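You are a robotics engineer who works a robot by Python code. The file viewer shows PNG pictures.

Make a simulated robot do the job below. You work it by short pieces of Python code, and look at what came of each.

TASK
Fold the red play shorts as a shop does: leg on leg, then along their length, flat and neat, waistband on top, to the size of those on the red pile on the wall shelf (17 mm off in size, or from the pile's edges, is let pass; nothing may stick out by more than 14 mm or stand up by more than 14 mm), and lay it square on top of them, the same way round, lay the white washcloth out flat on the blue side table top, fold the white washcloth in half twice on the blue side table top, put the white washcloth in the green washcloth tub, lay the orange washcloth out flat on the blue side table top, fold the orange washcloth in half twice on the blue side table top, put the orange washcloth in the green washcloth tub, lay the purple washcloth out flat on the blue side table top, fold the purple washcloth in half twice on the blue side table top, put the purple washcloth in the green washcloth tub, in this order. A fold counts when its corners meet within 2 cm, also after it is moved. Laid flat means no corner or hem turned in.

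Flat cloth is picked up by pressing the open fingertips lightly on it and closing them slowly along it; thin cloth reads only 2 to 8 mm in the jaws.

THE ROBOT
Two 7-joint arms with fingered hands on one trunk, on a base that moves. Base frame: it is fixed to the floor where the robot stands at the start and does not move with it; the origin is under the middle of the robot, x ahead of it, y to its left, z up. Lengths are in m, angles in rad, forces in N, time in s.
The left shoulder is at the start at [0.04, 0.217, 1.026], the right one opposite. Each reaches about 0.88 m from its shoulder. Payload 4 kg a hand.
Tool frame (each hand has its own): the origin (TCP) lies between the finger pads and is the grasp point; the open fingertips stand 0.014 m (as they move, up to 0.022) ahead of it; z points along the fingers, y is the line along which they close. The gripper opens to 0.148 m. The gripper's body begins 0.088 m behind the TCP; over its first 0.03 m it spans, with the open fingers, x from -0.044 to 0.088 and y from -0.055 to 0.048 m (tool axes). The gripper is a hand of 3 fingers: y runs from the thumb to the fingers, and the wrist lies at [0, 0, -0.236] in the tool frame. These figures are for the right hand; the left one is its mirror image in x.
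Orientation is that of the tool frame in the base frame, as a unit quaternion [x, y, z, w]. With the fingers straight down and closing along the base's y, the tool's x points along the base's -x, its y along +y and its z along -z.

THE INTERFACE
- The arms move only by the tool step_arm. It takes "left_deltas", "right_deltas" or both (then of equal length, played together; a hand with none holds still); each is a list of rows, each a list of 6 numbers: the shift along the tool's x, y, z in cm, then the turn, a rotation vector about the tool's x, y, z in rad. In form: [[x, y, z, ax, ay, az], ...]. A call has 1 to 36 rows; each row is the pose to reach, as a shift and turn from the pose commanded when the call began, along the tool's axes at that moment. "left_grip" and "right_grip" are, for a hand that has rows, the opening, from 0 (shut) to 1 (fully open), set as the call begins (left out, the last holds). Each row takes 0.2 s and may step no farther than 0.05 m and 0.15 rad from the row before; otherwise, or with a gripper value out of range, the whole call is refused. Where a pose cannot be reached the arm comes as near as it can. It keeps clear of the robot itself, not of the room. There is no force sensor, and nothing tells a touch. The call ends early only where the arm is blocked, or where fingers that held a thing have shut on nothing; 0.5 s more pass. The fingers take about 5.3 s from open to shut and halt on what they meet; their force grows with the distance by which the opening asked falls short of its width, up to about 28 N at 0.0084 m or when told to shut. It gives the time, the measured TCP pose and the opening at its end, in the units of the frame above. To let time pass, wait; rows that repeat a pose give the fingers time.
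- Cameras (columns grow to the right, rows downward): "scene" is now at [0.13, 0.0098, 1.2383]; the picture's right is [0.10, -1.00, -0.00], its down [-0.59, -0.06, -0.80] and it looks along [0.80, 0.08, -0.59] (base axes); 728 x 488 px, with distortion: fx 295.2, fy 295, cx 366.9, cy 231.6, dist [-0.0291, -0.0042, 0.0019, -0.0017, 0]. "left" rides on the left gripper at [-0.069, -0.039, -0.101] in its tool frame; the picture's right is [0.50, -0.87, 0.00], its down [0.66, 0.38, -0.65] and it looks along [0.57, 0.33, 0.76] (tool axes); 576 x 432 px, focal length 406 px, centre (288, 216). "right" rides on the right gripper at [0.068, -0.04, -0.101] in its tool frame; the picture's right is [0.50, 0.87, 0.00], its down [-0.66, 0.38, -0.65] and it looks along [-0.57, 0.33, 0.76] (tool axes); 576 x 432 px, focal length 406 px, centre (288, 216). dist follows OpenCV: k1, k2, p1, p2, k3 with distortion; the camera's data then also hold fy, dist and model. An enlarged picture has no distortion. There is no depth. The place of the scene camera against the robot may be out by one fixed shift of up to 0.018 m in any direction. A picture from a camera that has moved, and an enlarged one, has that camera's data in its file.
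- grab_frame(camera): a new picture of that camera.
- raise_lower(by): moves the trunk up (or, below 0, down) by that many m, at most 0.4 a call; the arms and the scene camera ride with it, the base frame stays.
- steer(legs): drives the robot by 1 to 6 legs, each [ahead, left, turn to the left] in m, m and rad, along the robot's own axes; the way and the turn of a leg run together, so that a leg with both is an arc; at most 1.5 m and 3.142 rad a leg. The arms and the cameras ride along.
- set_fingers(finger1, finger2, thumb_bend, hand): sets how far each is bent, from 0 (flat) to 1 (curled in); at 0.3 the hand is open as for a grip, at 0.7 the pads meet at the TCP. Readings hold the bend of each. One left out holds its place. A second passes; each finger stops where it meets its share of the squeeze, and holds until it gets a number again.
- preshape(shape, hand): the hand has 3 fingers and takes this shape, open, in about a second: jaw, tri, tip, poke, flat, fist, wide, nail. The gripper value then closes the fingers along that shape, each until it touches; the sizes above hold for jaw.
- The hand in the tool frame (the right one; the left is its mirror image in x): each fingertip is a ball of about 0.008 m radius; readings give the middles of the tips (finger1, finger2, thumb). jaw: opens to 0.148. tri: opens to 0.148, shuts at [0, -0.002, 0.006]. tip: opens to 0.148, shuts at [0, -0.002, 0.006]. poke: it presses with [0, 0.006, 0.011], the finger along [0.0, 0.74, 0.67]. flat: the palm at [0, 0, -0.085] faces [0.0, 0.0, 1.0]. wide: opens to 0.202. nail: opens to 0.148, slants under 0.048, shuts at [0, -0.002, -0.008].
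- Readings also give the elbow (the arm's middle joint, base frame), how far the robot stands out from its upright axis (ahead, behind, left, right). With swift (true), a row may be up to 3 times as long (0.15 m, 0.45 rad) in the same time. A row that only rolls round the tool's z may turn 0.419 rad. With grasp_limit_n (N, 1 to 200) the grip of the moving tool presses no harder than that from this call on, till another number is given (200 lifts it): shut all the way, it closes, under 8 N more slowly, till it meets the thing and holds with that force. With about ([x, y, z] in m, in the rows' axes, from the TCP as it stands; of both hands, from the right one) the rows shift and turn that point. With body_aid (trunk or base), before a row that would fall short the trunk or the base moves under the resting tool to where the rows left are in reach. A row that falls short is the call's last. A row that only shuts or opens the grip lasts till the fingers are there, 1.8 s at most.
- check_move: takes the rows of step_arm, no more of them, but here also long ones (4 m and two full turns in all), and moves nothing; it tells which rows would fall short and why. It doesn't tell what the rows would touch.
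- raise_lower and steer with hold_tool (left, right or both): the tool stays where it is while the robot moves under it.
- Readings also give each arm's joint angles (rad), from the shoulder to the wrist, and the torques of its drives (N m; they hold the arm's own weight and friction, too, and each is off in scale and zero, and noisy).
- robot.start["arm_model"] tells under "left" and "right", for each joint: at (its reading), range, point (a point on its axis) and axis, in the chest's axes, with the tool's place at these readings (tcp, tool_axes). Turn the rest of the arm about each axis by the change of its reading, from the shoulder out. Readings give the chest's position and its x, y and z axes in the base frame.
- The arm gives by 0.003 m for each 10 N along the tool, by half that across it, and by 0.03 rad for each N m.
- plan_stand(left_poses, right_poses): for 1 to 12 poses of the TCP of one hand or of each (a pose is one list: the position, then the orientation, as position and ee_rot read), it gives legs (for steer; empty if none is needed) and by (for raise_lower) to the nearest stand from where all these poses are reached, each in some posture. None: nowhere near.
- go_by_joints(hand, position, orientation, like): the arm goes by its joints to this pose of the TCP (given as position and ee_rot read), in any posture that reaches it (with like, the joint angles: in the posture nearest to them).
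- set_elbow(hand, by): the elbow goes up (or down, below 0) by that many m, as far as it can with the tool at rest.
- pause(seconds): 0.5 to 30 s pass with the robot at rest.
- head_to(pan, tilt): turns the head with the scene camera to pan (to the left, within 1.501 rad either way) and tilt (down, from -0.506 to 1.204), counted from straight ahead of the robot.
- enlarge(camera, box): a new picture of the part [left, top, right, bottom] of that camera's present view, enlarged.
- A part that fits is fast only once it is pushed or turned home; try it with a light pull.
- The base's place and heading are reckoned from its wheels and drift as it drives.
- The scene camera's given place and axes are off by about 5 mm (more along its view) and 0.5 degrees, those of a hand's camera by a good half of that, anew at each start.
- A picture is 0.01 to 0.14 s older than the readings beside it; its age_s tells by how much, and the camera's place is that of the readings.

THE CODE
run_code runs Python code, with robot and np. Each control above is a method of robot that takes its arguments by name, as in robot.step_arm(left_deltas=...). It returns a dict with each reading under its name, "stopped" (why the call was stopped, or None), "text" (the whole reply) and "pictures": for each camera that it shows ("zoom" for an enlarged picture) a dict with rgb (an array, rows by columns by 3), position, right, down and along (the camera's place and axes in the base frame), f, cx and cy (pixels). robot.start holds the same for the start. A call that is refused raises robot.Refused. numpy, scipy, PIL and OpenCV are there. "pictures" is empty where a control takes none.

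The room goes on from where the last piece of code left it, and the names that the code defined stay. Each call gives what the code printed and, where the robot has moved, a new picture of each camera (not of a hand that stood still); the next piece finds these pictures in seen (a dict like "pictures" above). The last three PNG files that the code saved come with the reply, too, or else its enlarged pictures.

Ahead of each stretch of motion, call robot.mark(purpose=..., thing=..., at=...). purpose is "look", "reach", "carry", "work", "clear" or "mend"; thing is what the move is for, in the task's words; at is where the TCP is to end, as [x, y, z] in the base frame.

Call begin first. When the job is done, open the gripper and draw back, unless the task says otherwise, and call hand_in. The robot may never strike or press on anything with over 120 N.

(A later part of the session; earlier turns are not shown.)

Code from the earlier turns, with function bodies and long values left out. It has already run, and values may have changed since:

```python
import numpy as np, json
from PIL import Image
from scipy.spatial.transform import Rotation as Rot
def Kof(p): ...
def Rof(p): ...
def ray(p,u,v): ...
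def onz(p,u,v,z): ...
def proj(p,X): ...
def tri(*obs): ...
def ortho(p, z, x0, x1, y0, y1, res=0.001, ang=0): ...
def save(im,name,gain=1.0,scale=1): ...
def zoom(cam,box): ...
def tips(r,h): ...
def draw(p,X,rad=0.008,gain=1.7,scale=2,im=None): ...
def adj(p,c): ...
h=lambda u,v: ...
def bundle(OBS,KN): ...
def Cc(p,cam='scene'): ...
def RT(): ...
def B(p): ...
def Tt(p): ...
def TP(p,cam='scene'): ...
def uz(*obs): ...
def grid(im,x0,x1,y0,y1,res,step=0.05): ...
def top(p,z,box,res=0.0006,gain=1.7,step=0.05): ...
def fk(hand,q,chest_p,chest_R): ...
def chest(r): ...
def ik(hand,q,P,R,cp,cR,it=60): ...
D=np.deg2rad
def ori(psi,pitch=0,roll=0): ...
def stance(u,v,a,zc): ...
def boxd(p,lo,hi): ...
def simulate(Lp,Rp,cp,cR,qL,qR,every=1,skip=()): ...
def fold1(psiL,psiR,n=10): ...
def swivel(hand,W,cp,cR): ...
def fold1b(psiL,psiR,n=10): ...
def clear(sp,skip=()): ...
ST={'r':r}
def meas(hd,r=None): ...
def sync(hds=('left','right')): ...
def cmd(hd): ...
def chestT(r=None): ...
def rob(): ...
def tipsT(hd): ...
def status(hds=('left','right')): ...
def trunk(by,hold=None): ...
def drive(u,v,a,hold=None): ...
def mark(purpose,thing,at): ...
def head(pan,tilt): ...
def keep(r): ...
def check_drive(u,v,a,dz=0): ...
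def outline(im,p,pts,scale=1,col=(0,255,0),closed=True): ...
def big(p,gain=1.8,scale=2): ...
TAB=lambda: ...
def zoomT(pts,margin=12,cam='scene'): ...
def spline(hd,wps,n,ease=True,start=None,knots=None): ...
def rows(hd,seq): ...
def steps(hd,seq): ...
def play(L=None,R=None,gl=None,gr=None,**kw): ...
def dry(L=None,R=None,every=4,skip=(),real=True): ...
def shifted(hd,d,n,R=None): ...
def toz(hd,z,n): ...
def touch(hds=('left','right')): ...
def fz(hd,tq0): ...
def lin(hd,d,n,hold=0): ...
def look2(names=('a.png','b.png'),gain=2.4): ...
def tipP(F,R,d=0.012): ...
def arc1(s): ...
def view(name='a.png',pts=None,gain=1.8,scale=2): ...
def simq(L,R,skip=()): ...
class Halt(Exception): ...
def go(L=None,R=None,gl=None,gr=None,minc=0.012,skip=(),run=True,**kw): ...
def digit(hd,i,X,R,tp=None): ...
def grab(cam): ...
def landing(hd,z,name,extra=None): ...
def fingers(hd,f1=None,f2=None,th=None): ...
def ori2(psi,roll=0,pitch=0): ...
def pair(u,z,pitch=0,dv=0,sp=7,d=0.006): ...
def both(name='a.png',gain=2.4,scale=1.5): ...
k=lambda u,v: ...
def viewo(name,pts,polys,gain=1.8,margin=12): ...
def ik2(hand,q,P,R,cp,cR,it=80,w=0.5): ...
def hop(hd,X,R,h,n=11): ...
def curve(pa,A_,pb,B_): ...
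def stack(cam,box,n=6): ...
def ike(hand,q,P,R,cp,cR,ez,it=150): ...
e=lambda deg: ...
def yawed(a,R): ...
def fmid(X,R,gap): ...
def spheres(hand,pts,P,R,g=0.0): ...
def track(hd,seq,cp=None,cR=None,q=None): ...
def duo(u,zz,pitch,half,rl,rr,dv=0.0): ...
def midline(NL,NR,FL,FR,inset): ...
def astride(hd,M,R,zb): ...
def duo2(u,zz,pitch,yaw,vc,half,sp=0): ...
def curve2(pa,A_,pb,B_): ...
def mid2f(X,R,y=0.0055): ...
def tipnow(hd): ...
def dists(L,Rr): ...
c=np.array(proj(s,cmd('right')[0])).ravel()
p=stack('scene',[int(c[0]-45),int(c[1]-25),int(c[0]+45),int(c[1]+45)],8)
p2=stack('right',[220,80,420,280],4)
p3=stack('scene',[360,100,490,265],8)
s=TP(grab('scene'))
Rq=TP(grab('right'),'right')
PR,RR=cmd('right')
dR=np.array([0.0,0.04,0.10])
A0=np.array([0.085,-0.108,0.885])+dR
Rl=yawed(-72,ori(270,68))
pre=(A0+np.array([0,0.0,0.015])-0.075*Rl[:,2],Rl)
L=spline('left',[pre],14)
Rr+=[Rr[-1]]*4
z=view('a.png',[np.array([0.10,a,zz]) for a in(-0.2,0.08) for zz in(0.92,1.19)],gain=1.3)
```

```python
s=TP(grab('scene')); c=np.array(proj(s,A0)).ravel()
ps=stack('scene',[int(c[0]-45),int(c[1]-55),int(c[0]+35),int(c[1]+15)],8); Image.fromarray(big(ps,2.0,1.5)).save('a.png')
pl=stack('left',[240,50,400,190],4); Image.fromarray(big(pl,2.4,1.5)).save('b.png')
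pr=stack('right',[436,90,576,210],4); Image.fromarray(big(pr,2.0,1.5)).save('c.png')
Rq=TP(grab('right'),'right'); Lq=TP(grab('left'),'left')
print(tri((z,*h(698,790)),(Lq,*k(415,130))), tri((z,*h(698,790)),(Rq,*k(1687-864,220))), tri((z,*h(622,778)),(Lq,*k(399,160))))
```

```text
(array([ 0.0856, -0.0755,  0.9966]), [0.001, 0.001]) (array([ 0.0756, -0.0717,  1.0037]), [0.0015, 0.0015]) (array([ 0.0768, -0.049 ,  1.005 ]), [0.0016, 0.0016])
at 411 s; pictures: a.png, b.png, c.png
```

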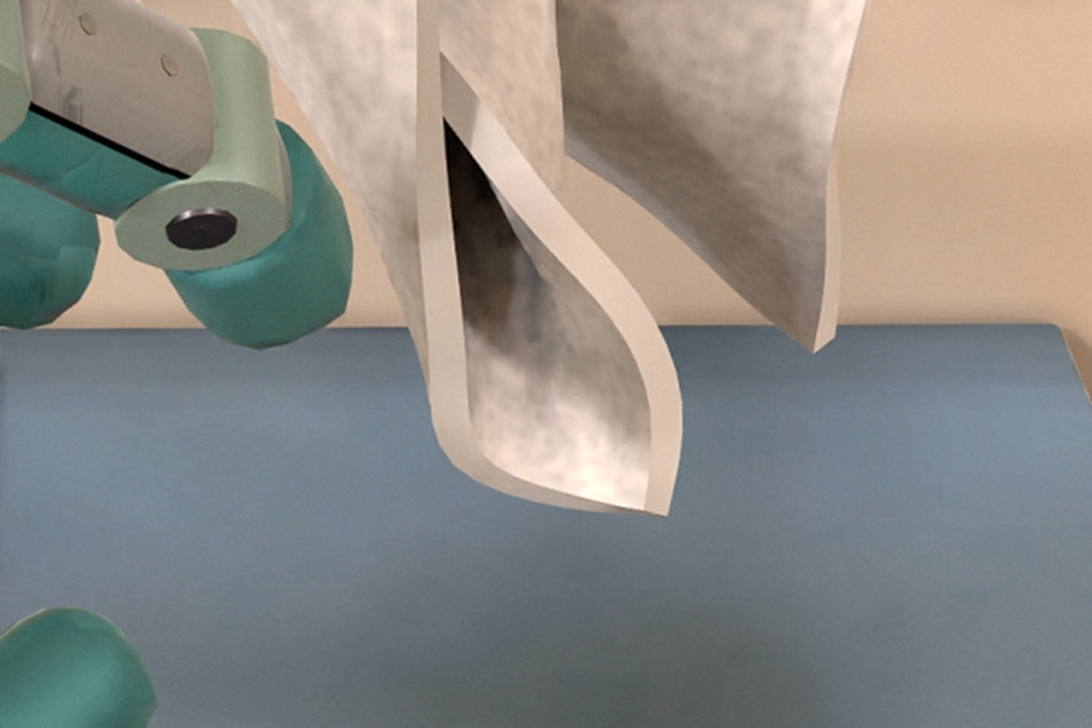

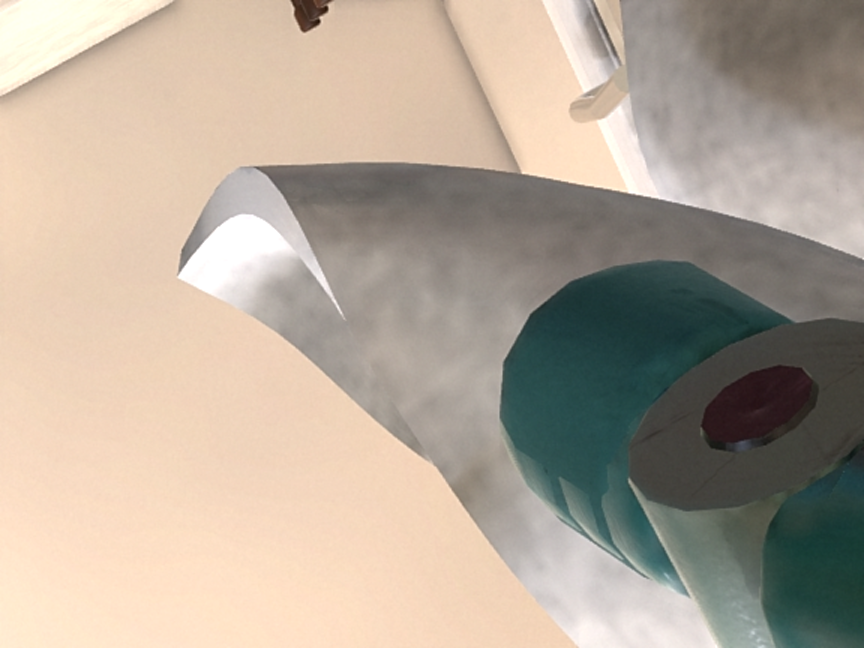

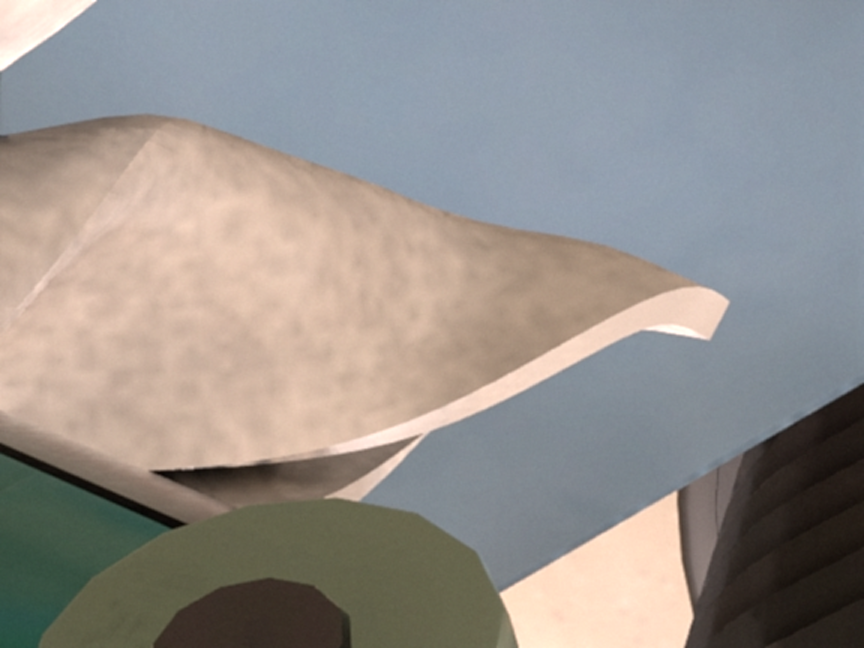

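```python
Rl2=yawed(-85,ori(270,74))@Rot.from_rotvec([0,0,D(20)]).as_matrix()
print(np.round(Rl2,2))
if Rl2[2,1]<0: Rl2=yawed(-85,ori(270,74))@Rot.from_rotvec([0,0,D(-20)]).as_matrix(); print(np.round(Rl2,2))
F=np.array([0.066,-0.062,1.021])
L=spline('left',[mid2f(F-0.03*Rl2[:,2],Rl2),mid2f(F,Rl2)],9)
print(track('left',L))
mark('reach','white washcloth',L[-1][0])
fingers('left',0.675,0.675,0.54)
go(L=L+[L[-1]]); print(tipsT('left'),ST['r']['left_bend'])
z=view('a.png',[np.array([0.08,a,zz]) for a in(-0.13,0.0) for zz in(0.97,1.07)],gain=1.6); both('b.png',gain=2.2)
```

```text
[[-0.32 -0.94  0.08]
 [-0.29  0.01 -0.96]
 [ 0.9  -0.33 -0.28]]
[[ 0.36 -0.93  0.08]
 [-0.23 -0.18 -0.96]
 [ 0.9   0.33 -0.28]]
(np.float64(0.0001), (0.13, 4), (0.143, 'shelf', 12), array([ 1.8 ,  0.74, -1.56,  2.22, -1.44,  0.35,  1.84]), array([-0.  ,  0.44,  1.07]))
plan: rows 10 room (0.069, 'shelf', 17, 'right', 0) arms (0.111, 16, 17, 8) ik 0.0002
[[ 0.0596 -0.0595  1.011 ]
 [ 0.0679 -0.0657  1.0332]
 [ 0.1048 -0.0546  1.0081]] [0.67, 0.67, 0.54]
at 414 s; pictures: scene, left, a.png, b.png
```

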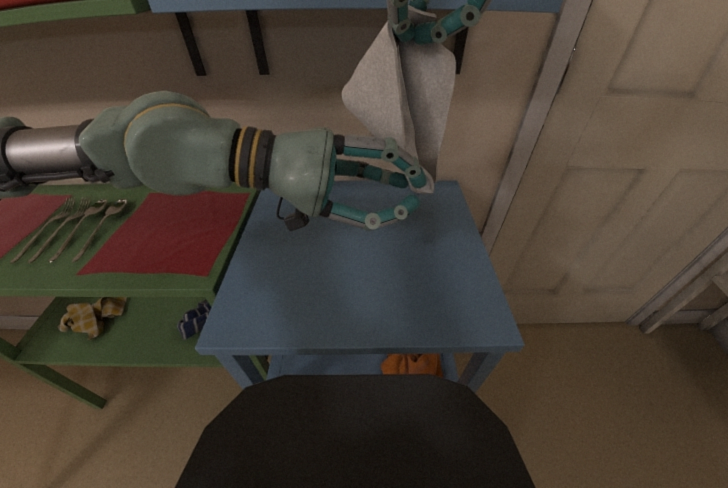

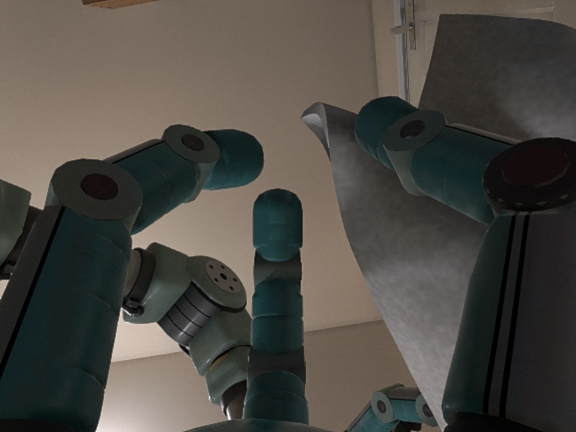

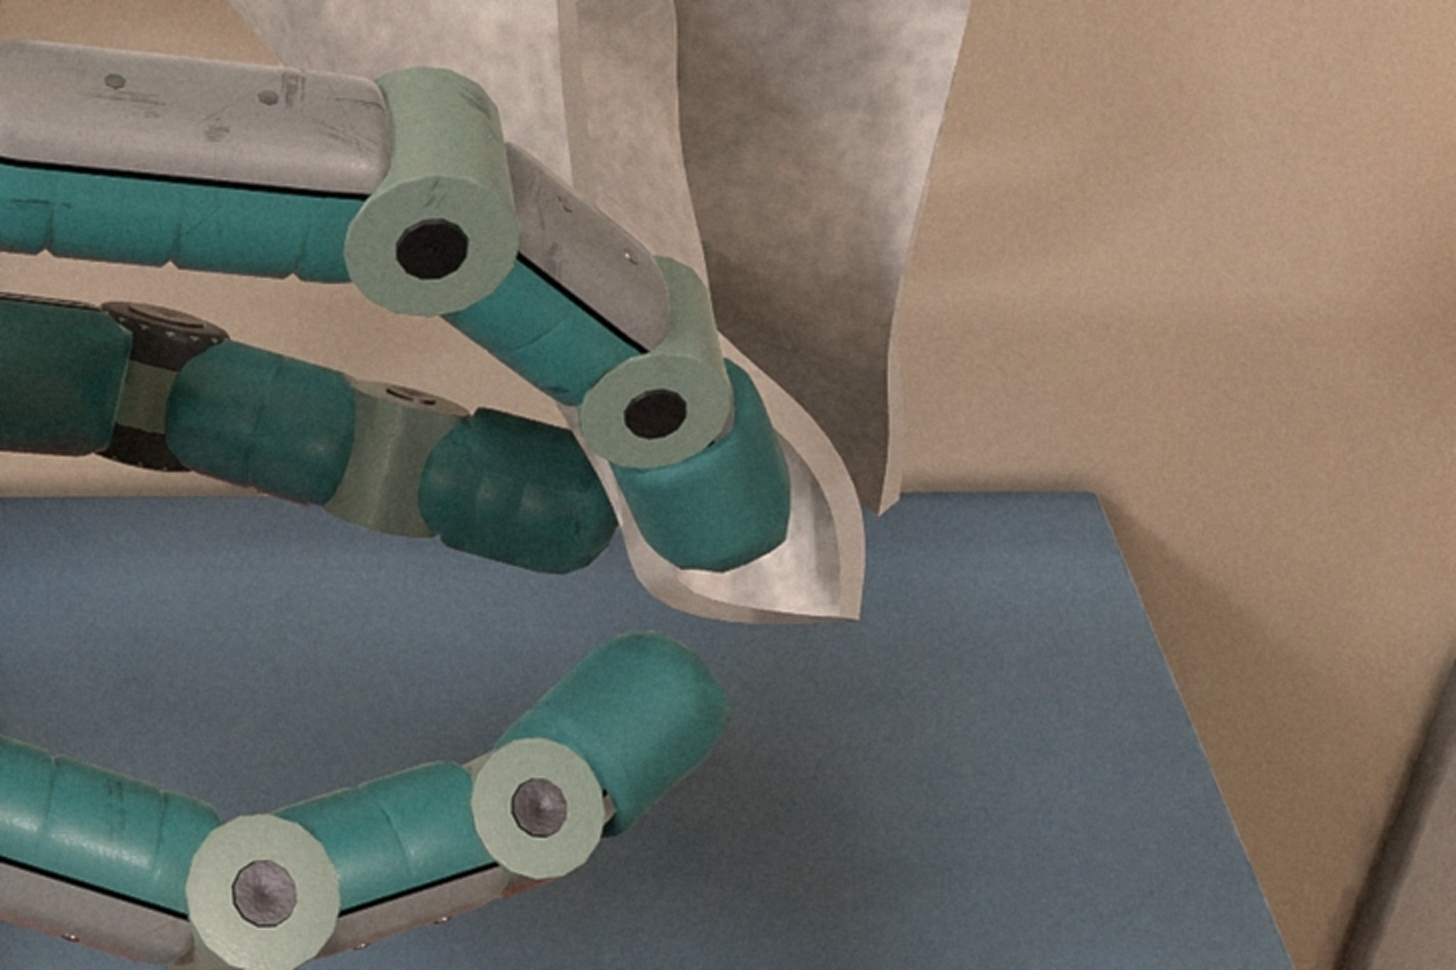

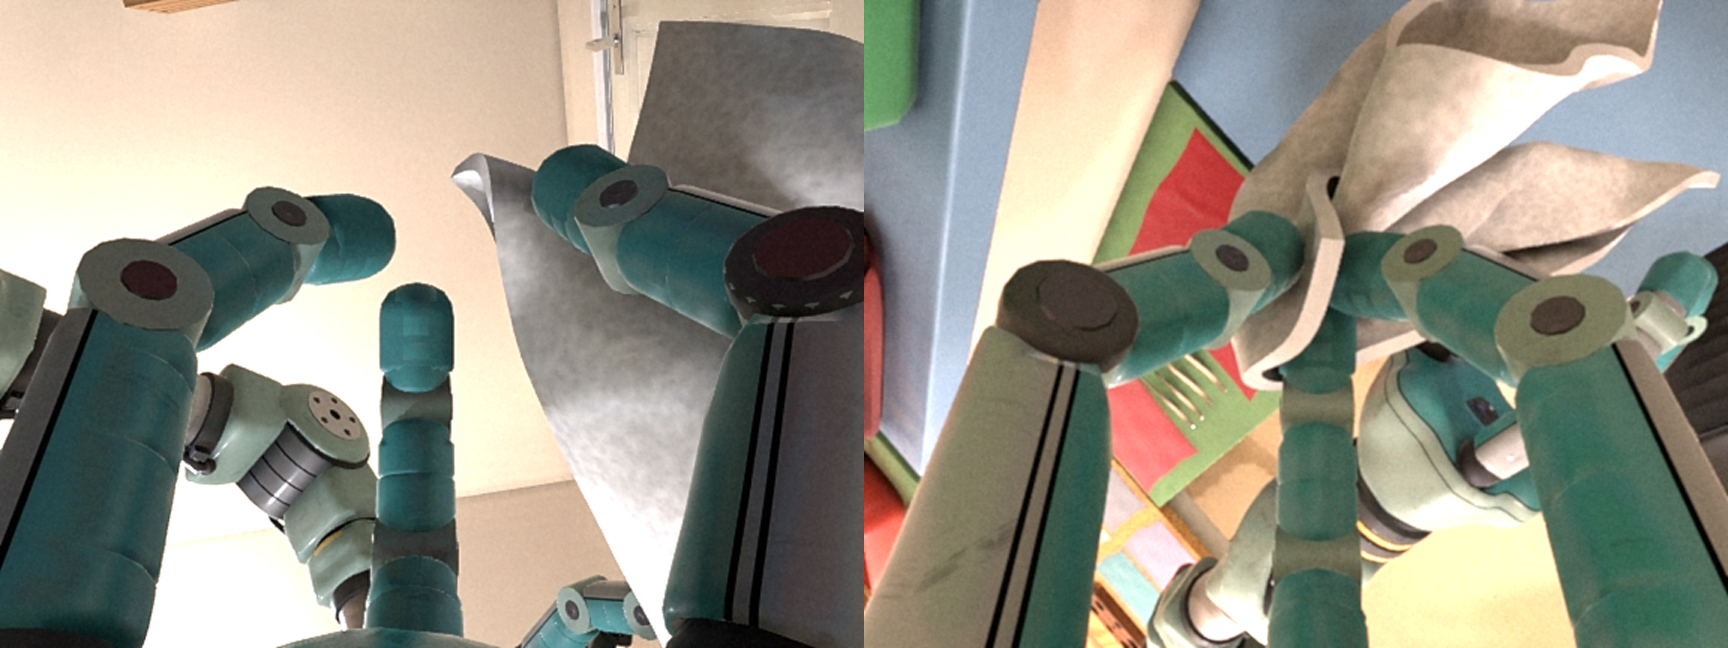

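```python
Rq=TP(grab('right'),'right'); Lq=TP(grab('left'),'left')
P,R=meas('left')
for nm,o in dict(tip=[(z,*h(858,618)),(Lq,*k(452,178))],tip2=[(z,*h(858,618)),(Rq,*k(1717-864,180))],back=[(z,*h(750,620)),(Lq,*k(480,155))],rim=[(z,*h(640,580)),(Lq,*k(494,232))],rim2=[(z,*h(575,420)),(Lq,*k(520,355))]).items():
    X,er=tri(*o); print(nm,X,er,'tool',np.round(R.T@(X-P),4))
print(ST['r']['left_fingertips'])
```

```text
tip [ 0.0834 -0.089   1.0061] [0.0012, 0.0012] tool [-0.0011 -0.0111  0.0377]
tip2 [ 0.0825 -0.088   1.0057] [0.0012, 0.0012] tool [-0.002  -0.0106  0.0368]
back [ 0.0905 -0.0776  1.0001] [0.0008, 0.0008] tool [-0.0066 -0.0217  0.0291]
rim [ 0.088  -0.0614  1.0117] [0.0039, 0.0039] tool [-0.0008 -0.0184  0.0101]
rim2 [ 0.0886 -0.0502  1.0352] [0.0052, 0.0052] tool [ 0.018  -0.0132 -0.0071]
[[-0.0122, 0.0074, 0.0062], [0.0123, 0.008, 0.0066], [0.0004, -0.0364, 0.006]]
at 414 s; pictures: none, as the robot has not moved
```

```python
P,R=cmd('left')
L=spline('left',[(P+R@np.array([-0.001,-0.011,0.001]),R),(P+R@np.array([-0.001,-0.012,0.009]),R)],5)
go(L=L+[L[-1]]); print(tipsT('left'),ST['r']['left_bend'])
z=view('a.png',[np.array([0.08,a,zz]) for a in(-0.13,0.0) for zz in(0.97,1.07)],gain=1.6); both('b.png',gain=2.2)
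```

```text
plan: rows 6 room (0.069, 'shelf', 17, 'right', 0) arms (0.111, 16, 17, 4) ik 0.0002
[[ 0.0712 -0.0655  1.0033]
 [ 0.0795 -0.0718  1.0255]
 [ 0.1164 -0.0606  1.0003]] [0.67, 0.67, 0.54]
at 416 s; pictures: scene, left, a.png, b.png
```

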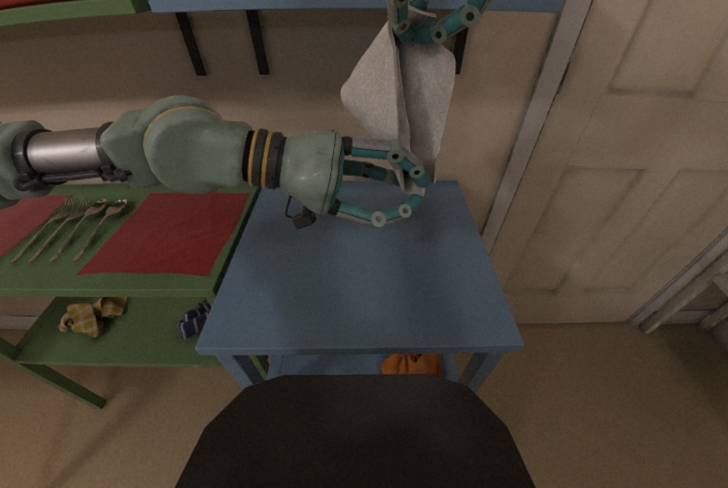

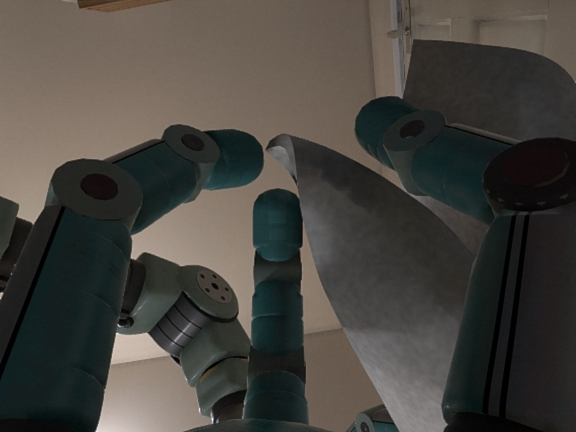

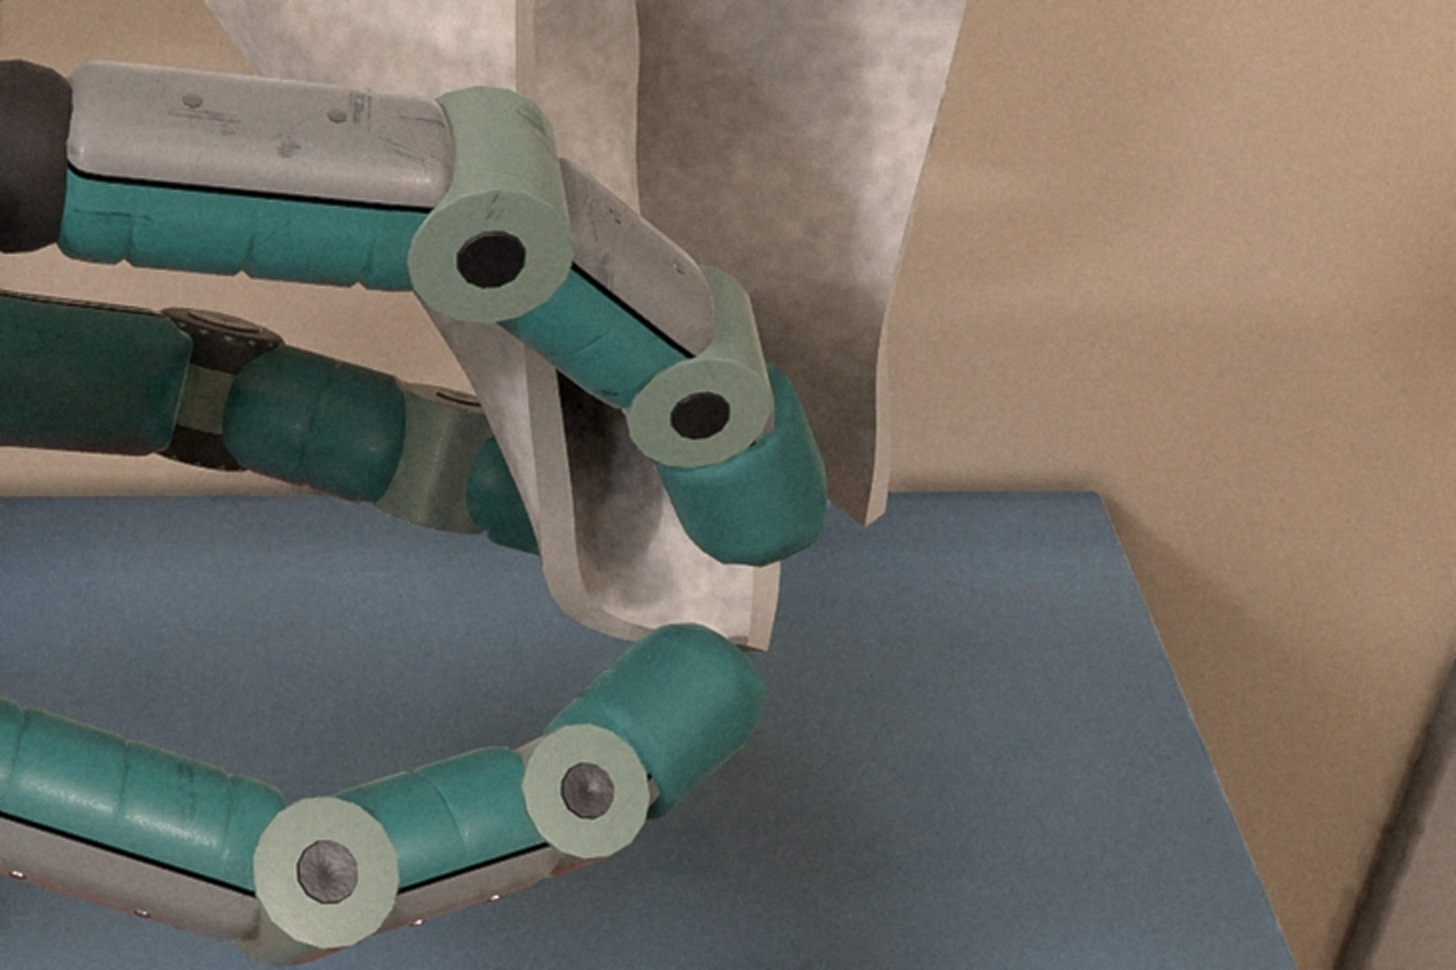

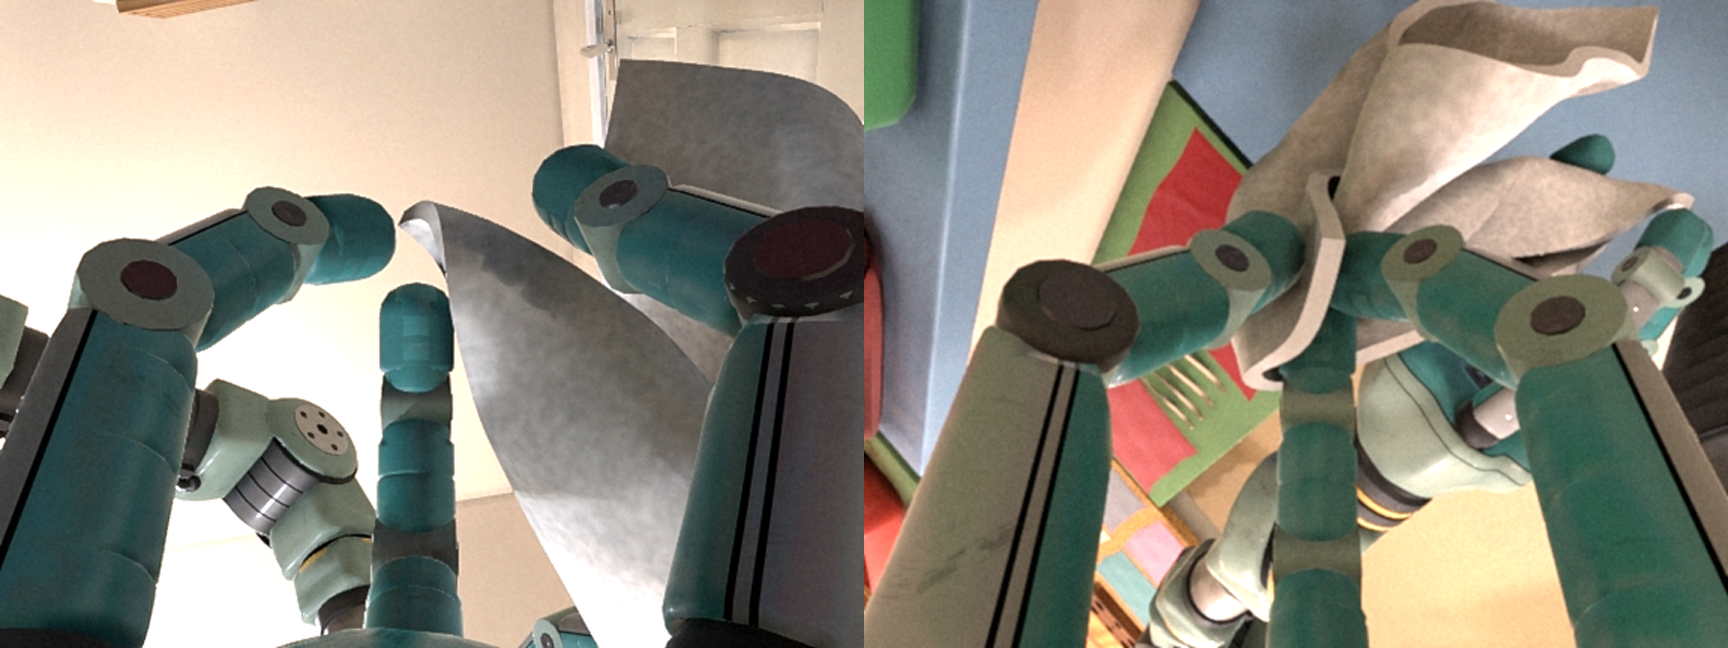

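```python
P,R=cmd('left')
L=spline('left',[(P+R@np.array([0.009,0.0,-0.004]),R)],3,ease=False)
go(L=L)
fingers('left',0.71,0.71,0.73); print(ST['r']['left_bend'],ST['r']['left_finger_gap'],ST['r']['left_fingertips'])
z=view('a.png',[np.array([0.08,a,zz]) for a in(-0.13,0.0) for zz in(0.97,1.07)],gain=1.6); both('b.png',gain=2.2)
```

```text
plan: rows 3 room (0.069, 'shelf', 17, 'right', 0) arms (0.103, 16, 17, 2) ik 0.0002
[0.7, 0.7, 0.69] 0.0037 [[-0.0058, 0.0048, 0.0061], [0.006, 0.0065, 0.0072], [0.0005, -0.0118, 0.0075]]
at 419 s; pictures: scene, left, a.png, b.png
```

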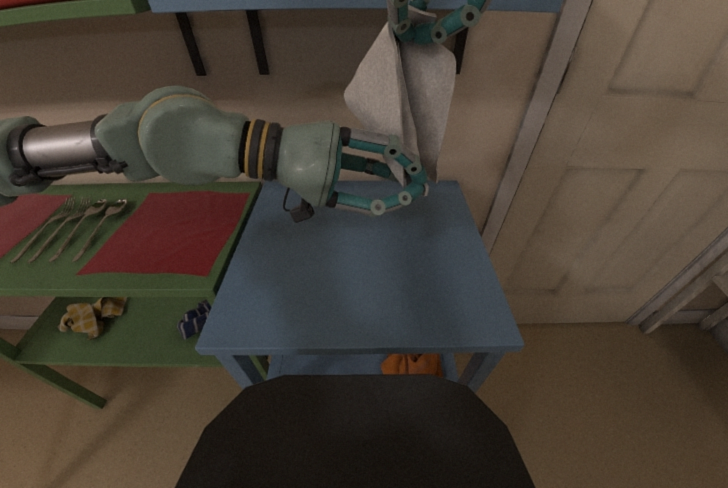

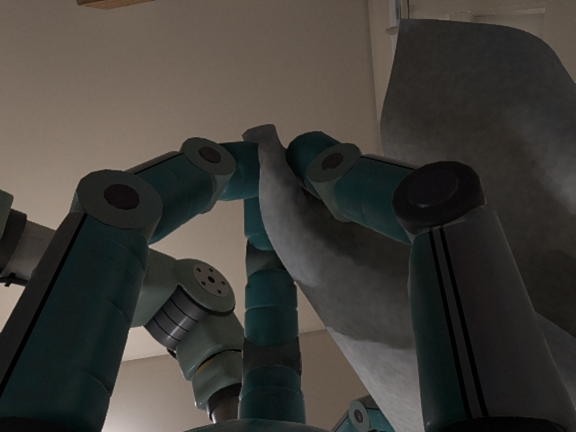

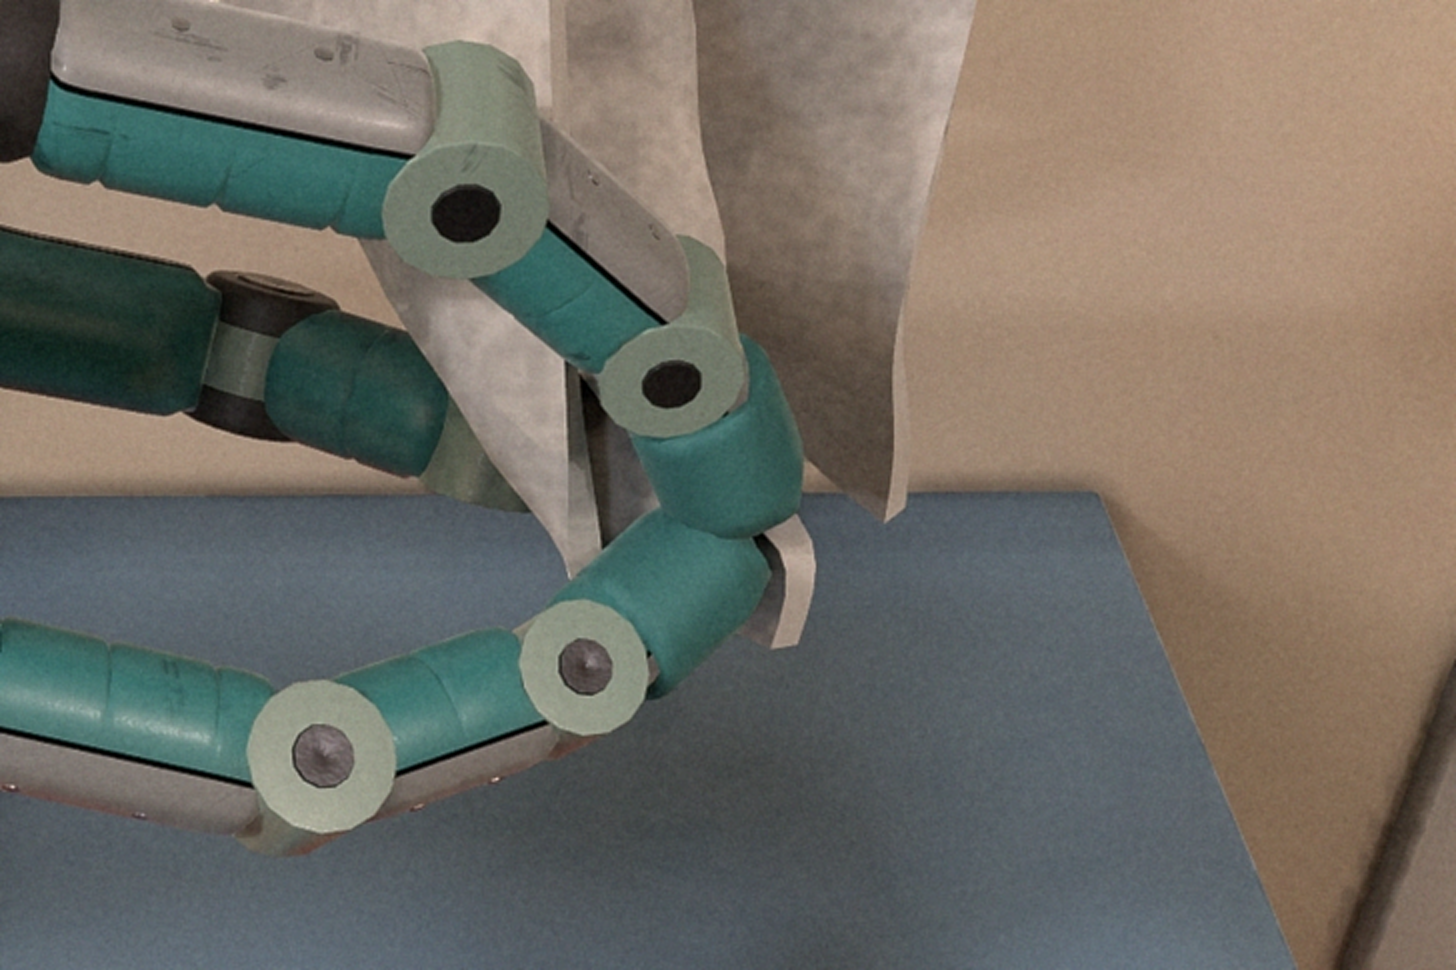

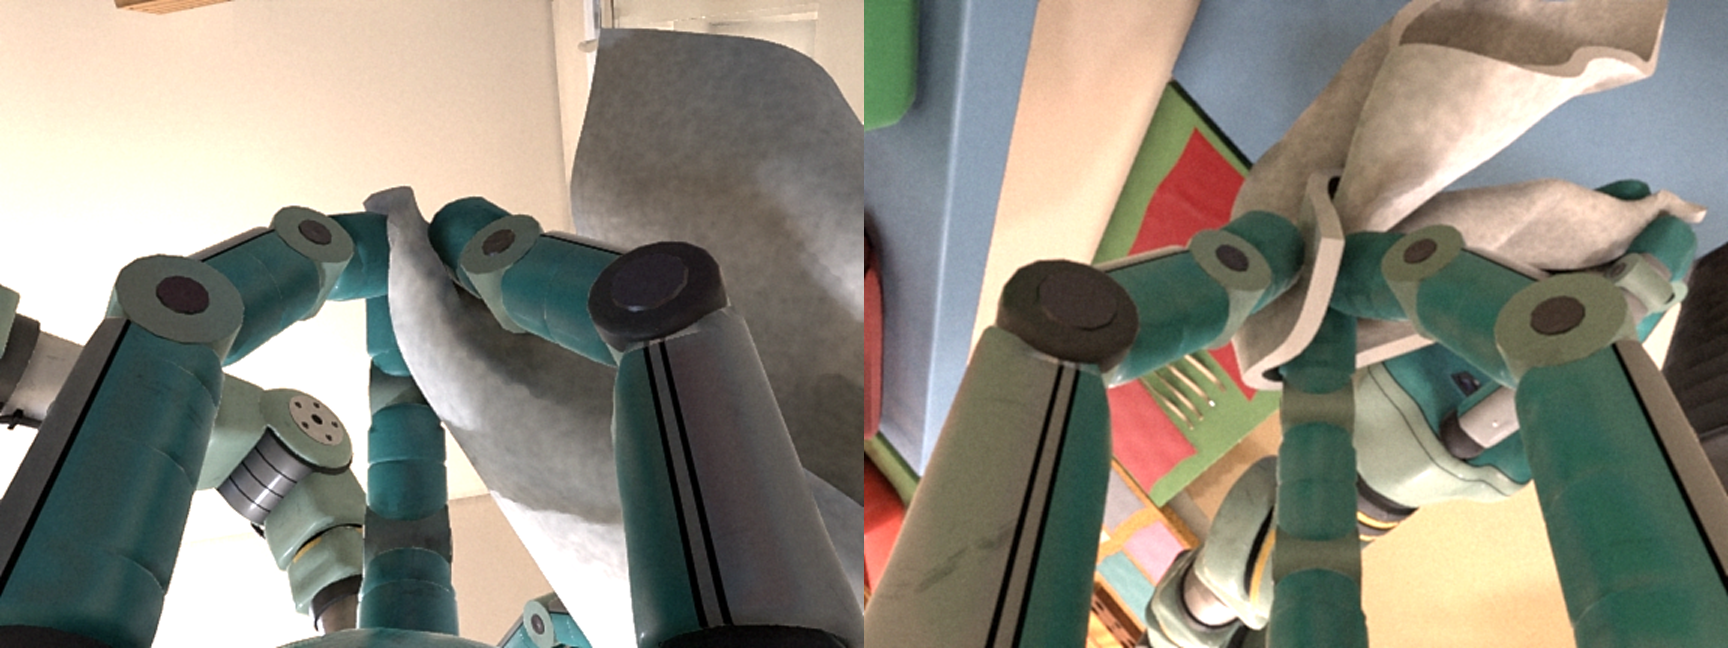

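```python
kn=[.5,1]
Lf,Rf=duo(0.14,1.075,30,0.086,2,12)
L=spline('left',[tipP([0.105,0.02,1.04],yawed(-88,ori(270,42))@Rot.from_rotvec([0,0,D(-20)]).as_matrix(),0.006),Lf],15,knots=kn)
Rr=spline('right',[tipP([0.145,-0.075,1.135],ori2(180,13,31),0.006),Rf],15,knots=kn)
print(dists(L,Rr))
mark('mend','white washcloth',Lf[0])
go(L+[L[-1]]*2,Rr+[Rr[-1]]*2); status()
z=view('a.png',[np.array([0.12,a,zz]) for a in(-0.17,0.17) for zz in(0.85,1.12)],gain=1.4); both('b.png',gain=1.8)
```

```text
[0.156 0.152 0.148 0.144 0.141 0.14  0.14  0.141 0.143 0.146 0.15  0.156 0.163 0.17  0.172]
Traceback (most recent call last):
  File "code179", line 8, in <module>
    go(L+[L[-1]]*2,Rr+[Rr[-1]]*2); status()
    ~~^^^^^^^^^^^^^^^^^^^^^^^^^^^
  File "code35", line 19, in go
    if st[0]>0.0499 or st[1]>0.1499: raise Halt('step too long %s %s'%(hd,st))
                                     ^^^^^^^^^^^^^^^^^^^^^^^^^^^^^^^^^^^^^^^^^
Halt: step too long left (np.float64(0.0144), 0.161)
at 419 s; pictures: none, as the robot has not moved
```

```python
kn=[.45,1]
L=spline('left',[tipP([0.105,0.02,1.04],yawed(-88,ori(270,42))@Rot.from_rotvec([0,0,D(-20)]).as_matrix(),0.006),Lf],17,knots=kn)
Rr=spline('right',[tipP([0.145,-0.075,1.135],ori2(180,13,31),0.006),Rf],17,knots=kn)
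print(dists(L,Rr),steps('left',L))
go(L+[L[-1]],Rr+[Rr[-1]]); status()
z=view('a.png',[np.array([0.12,a,zz]) for a in(-0.17,0.17) for zz in(0.85,1.12)],gain=1.4); both('b.png',gain=1.8)
```

```text
[0.156 0.151 0.146 0.143 0.141 0.14  0.14  0.14  0.142 0.144 0.147 0.151 0.156 0.161 0.166 0.171 0.172] (np.float64(0.0144), 0.127)
plan: rows 18 room (0.068, 'shelf', 17, 'right', 0) arms (0.092, 15, 15, 16) ik 0.0001
left tcp [0.136  0.0848 1.0807] err mm [-1.  -1.   0.5] rot 0.006 gap 0.0035 bend [0.7, 0.69, 0.69] 
   q [2.564, 0.405, -1.887, 1.876, -1.696, 1.655, 0.867] elb [-0.086  0.337  1.29 ] (0.092, 'shelf', 18)
right tcp [ 0.1362 -0.0884  1.0806] err mm [-0.9 -1.2  0.5] rot 0.008 gap 0.004 bend [0.7, 0.68, 0.69] 
   q [2.367, 0.618, -1.637, 1.953, -1.768, 1.628, 0.829] elb [-0.064 -0.401  1.228] (0.081, 'shelf', 18)
arms 0.093 t 423.7 chest z 1.0033 robot [-0.3233 -0.0019 -0.004 ] stopped None
at 424 s; pictures: scene, right, left, a.png, b.png
```

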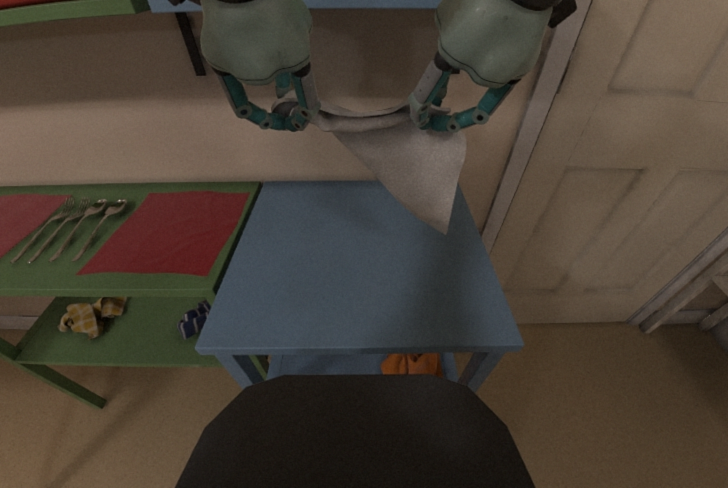

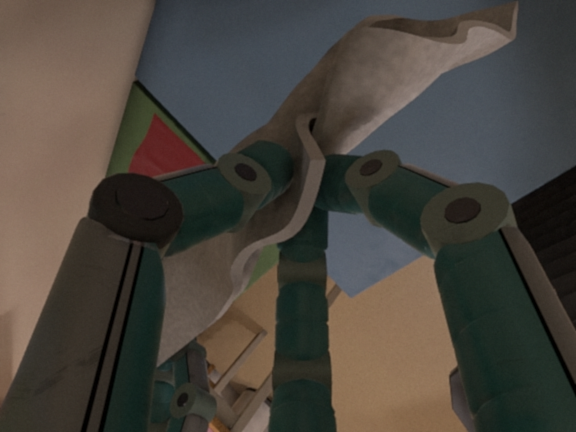

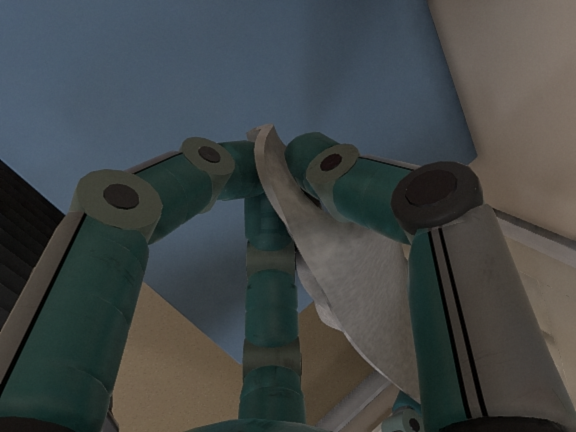

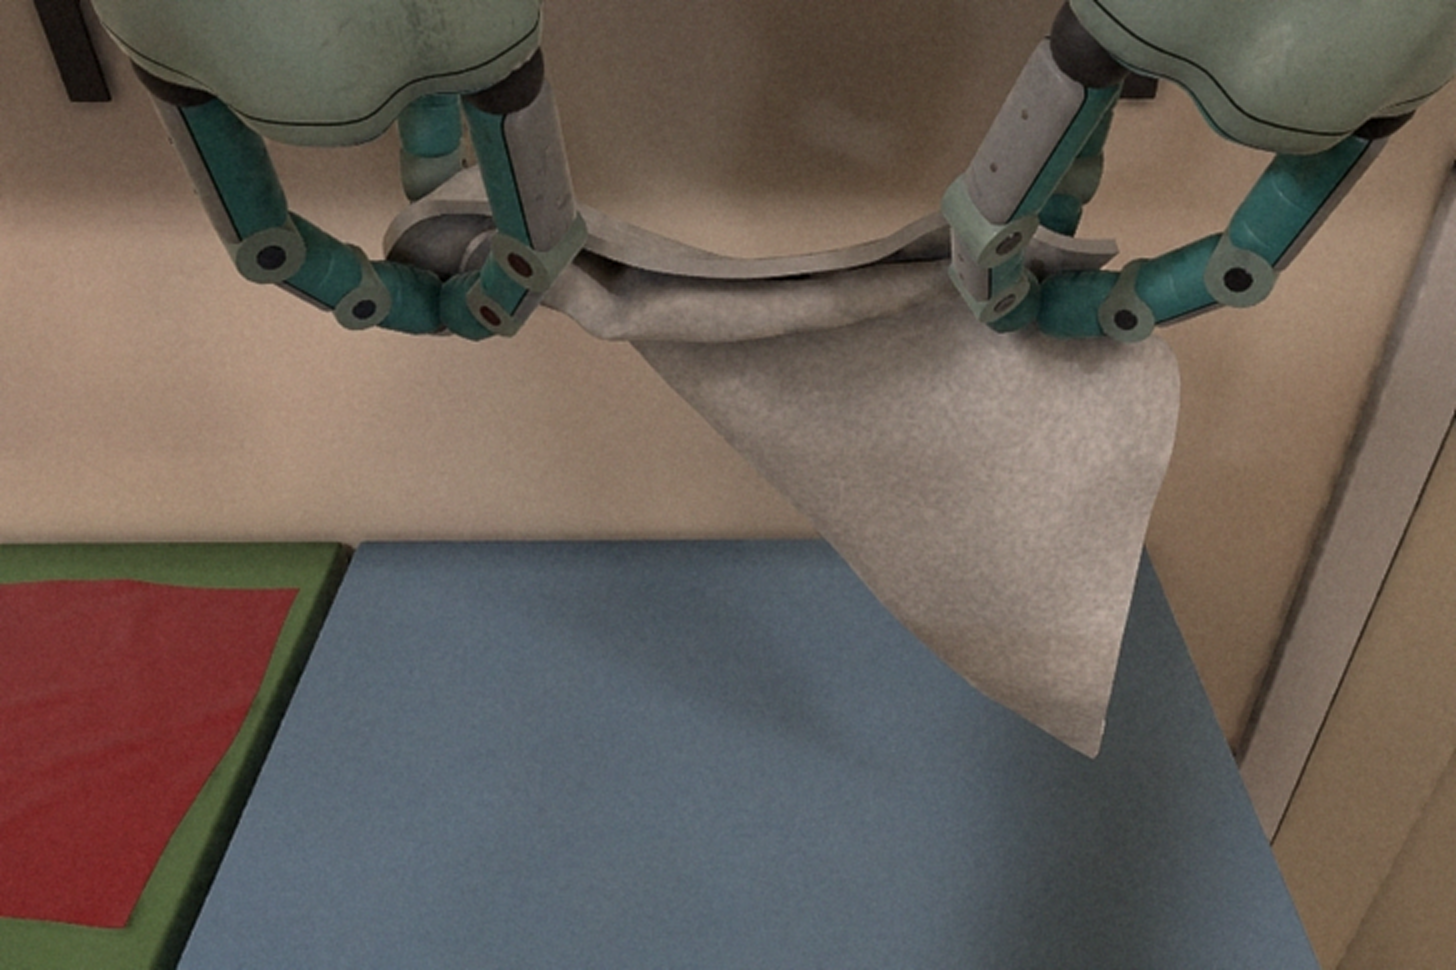

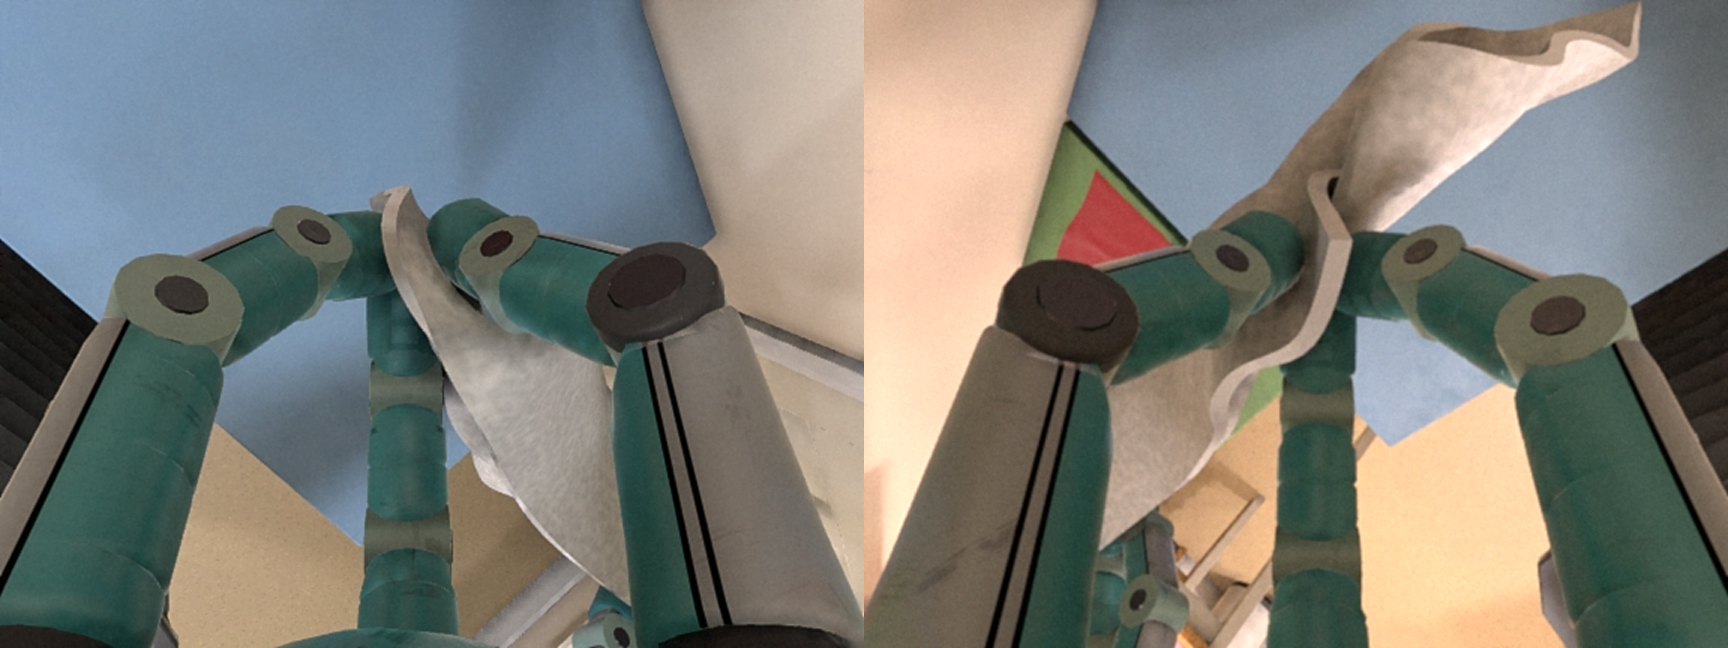

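```python
fingers('right',None,None,0.69); print(ST['r']['right_bend'],ST['r']['right_finger_gap'],ST['r']['right_fingertips'])
go(L=lin('left',[0,0.02,0],4,hold=2)); touch(); print(ST['r']['left_bend'],ST['r']['right_bend'],ST['r']['right_fingertips'])
z=view('a.png',[np.array([0.12,a,zz]) for a in(-0.17,0.17) for zz in(0.85,1.12)],gain=1.4); both('b.png',gain=1.8)
```

```text
[0.7, 0.69, 0.69] 0.0048 [[0.0063, 0.006, 0.005], [-0.0087, 0.006, 0.0059], [0.0004, -0.013, 0.0069]]
plan: rows 6 room (0.081, 'shelf', 18, 'right', 0) arms (0.099, 15, 15, 0) ik 0.0001
  left zc 1.0802 err [-0.5 -0.1  0.3] rot [0.005 0.003 0.006] tips z [1.072  1.0718 1.0799] gap 0.0035 tq [11.81, -0.99, 4.43, -4.75, -0.5]
  right zc 1.0801 err [-0.8 -0.   0.3] rot [0.004 0.    0.007] tips z [1.072 1.074 1.081] gap 0.0048 tq [15.21, -1.65, 7.12, -5.21, -0.59]
[0.7, 0.69, 0.69] [0.7, 0.69, 0.69] [[0.0063, 0.006, 0.005], [-0.0087, 0.006, 0.0059], [0.0004, -0.013, 0.0069]]
at 427 s; pictures: scene, left, a.png, b.png
```

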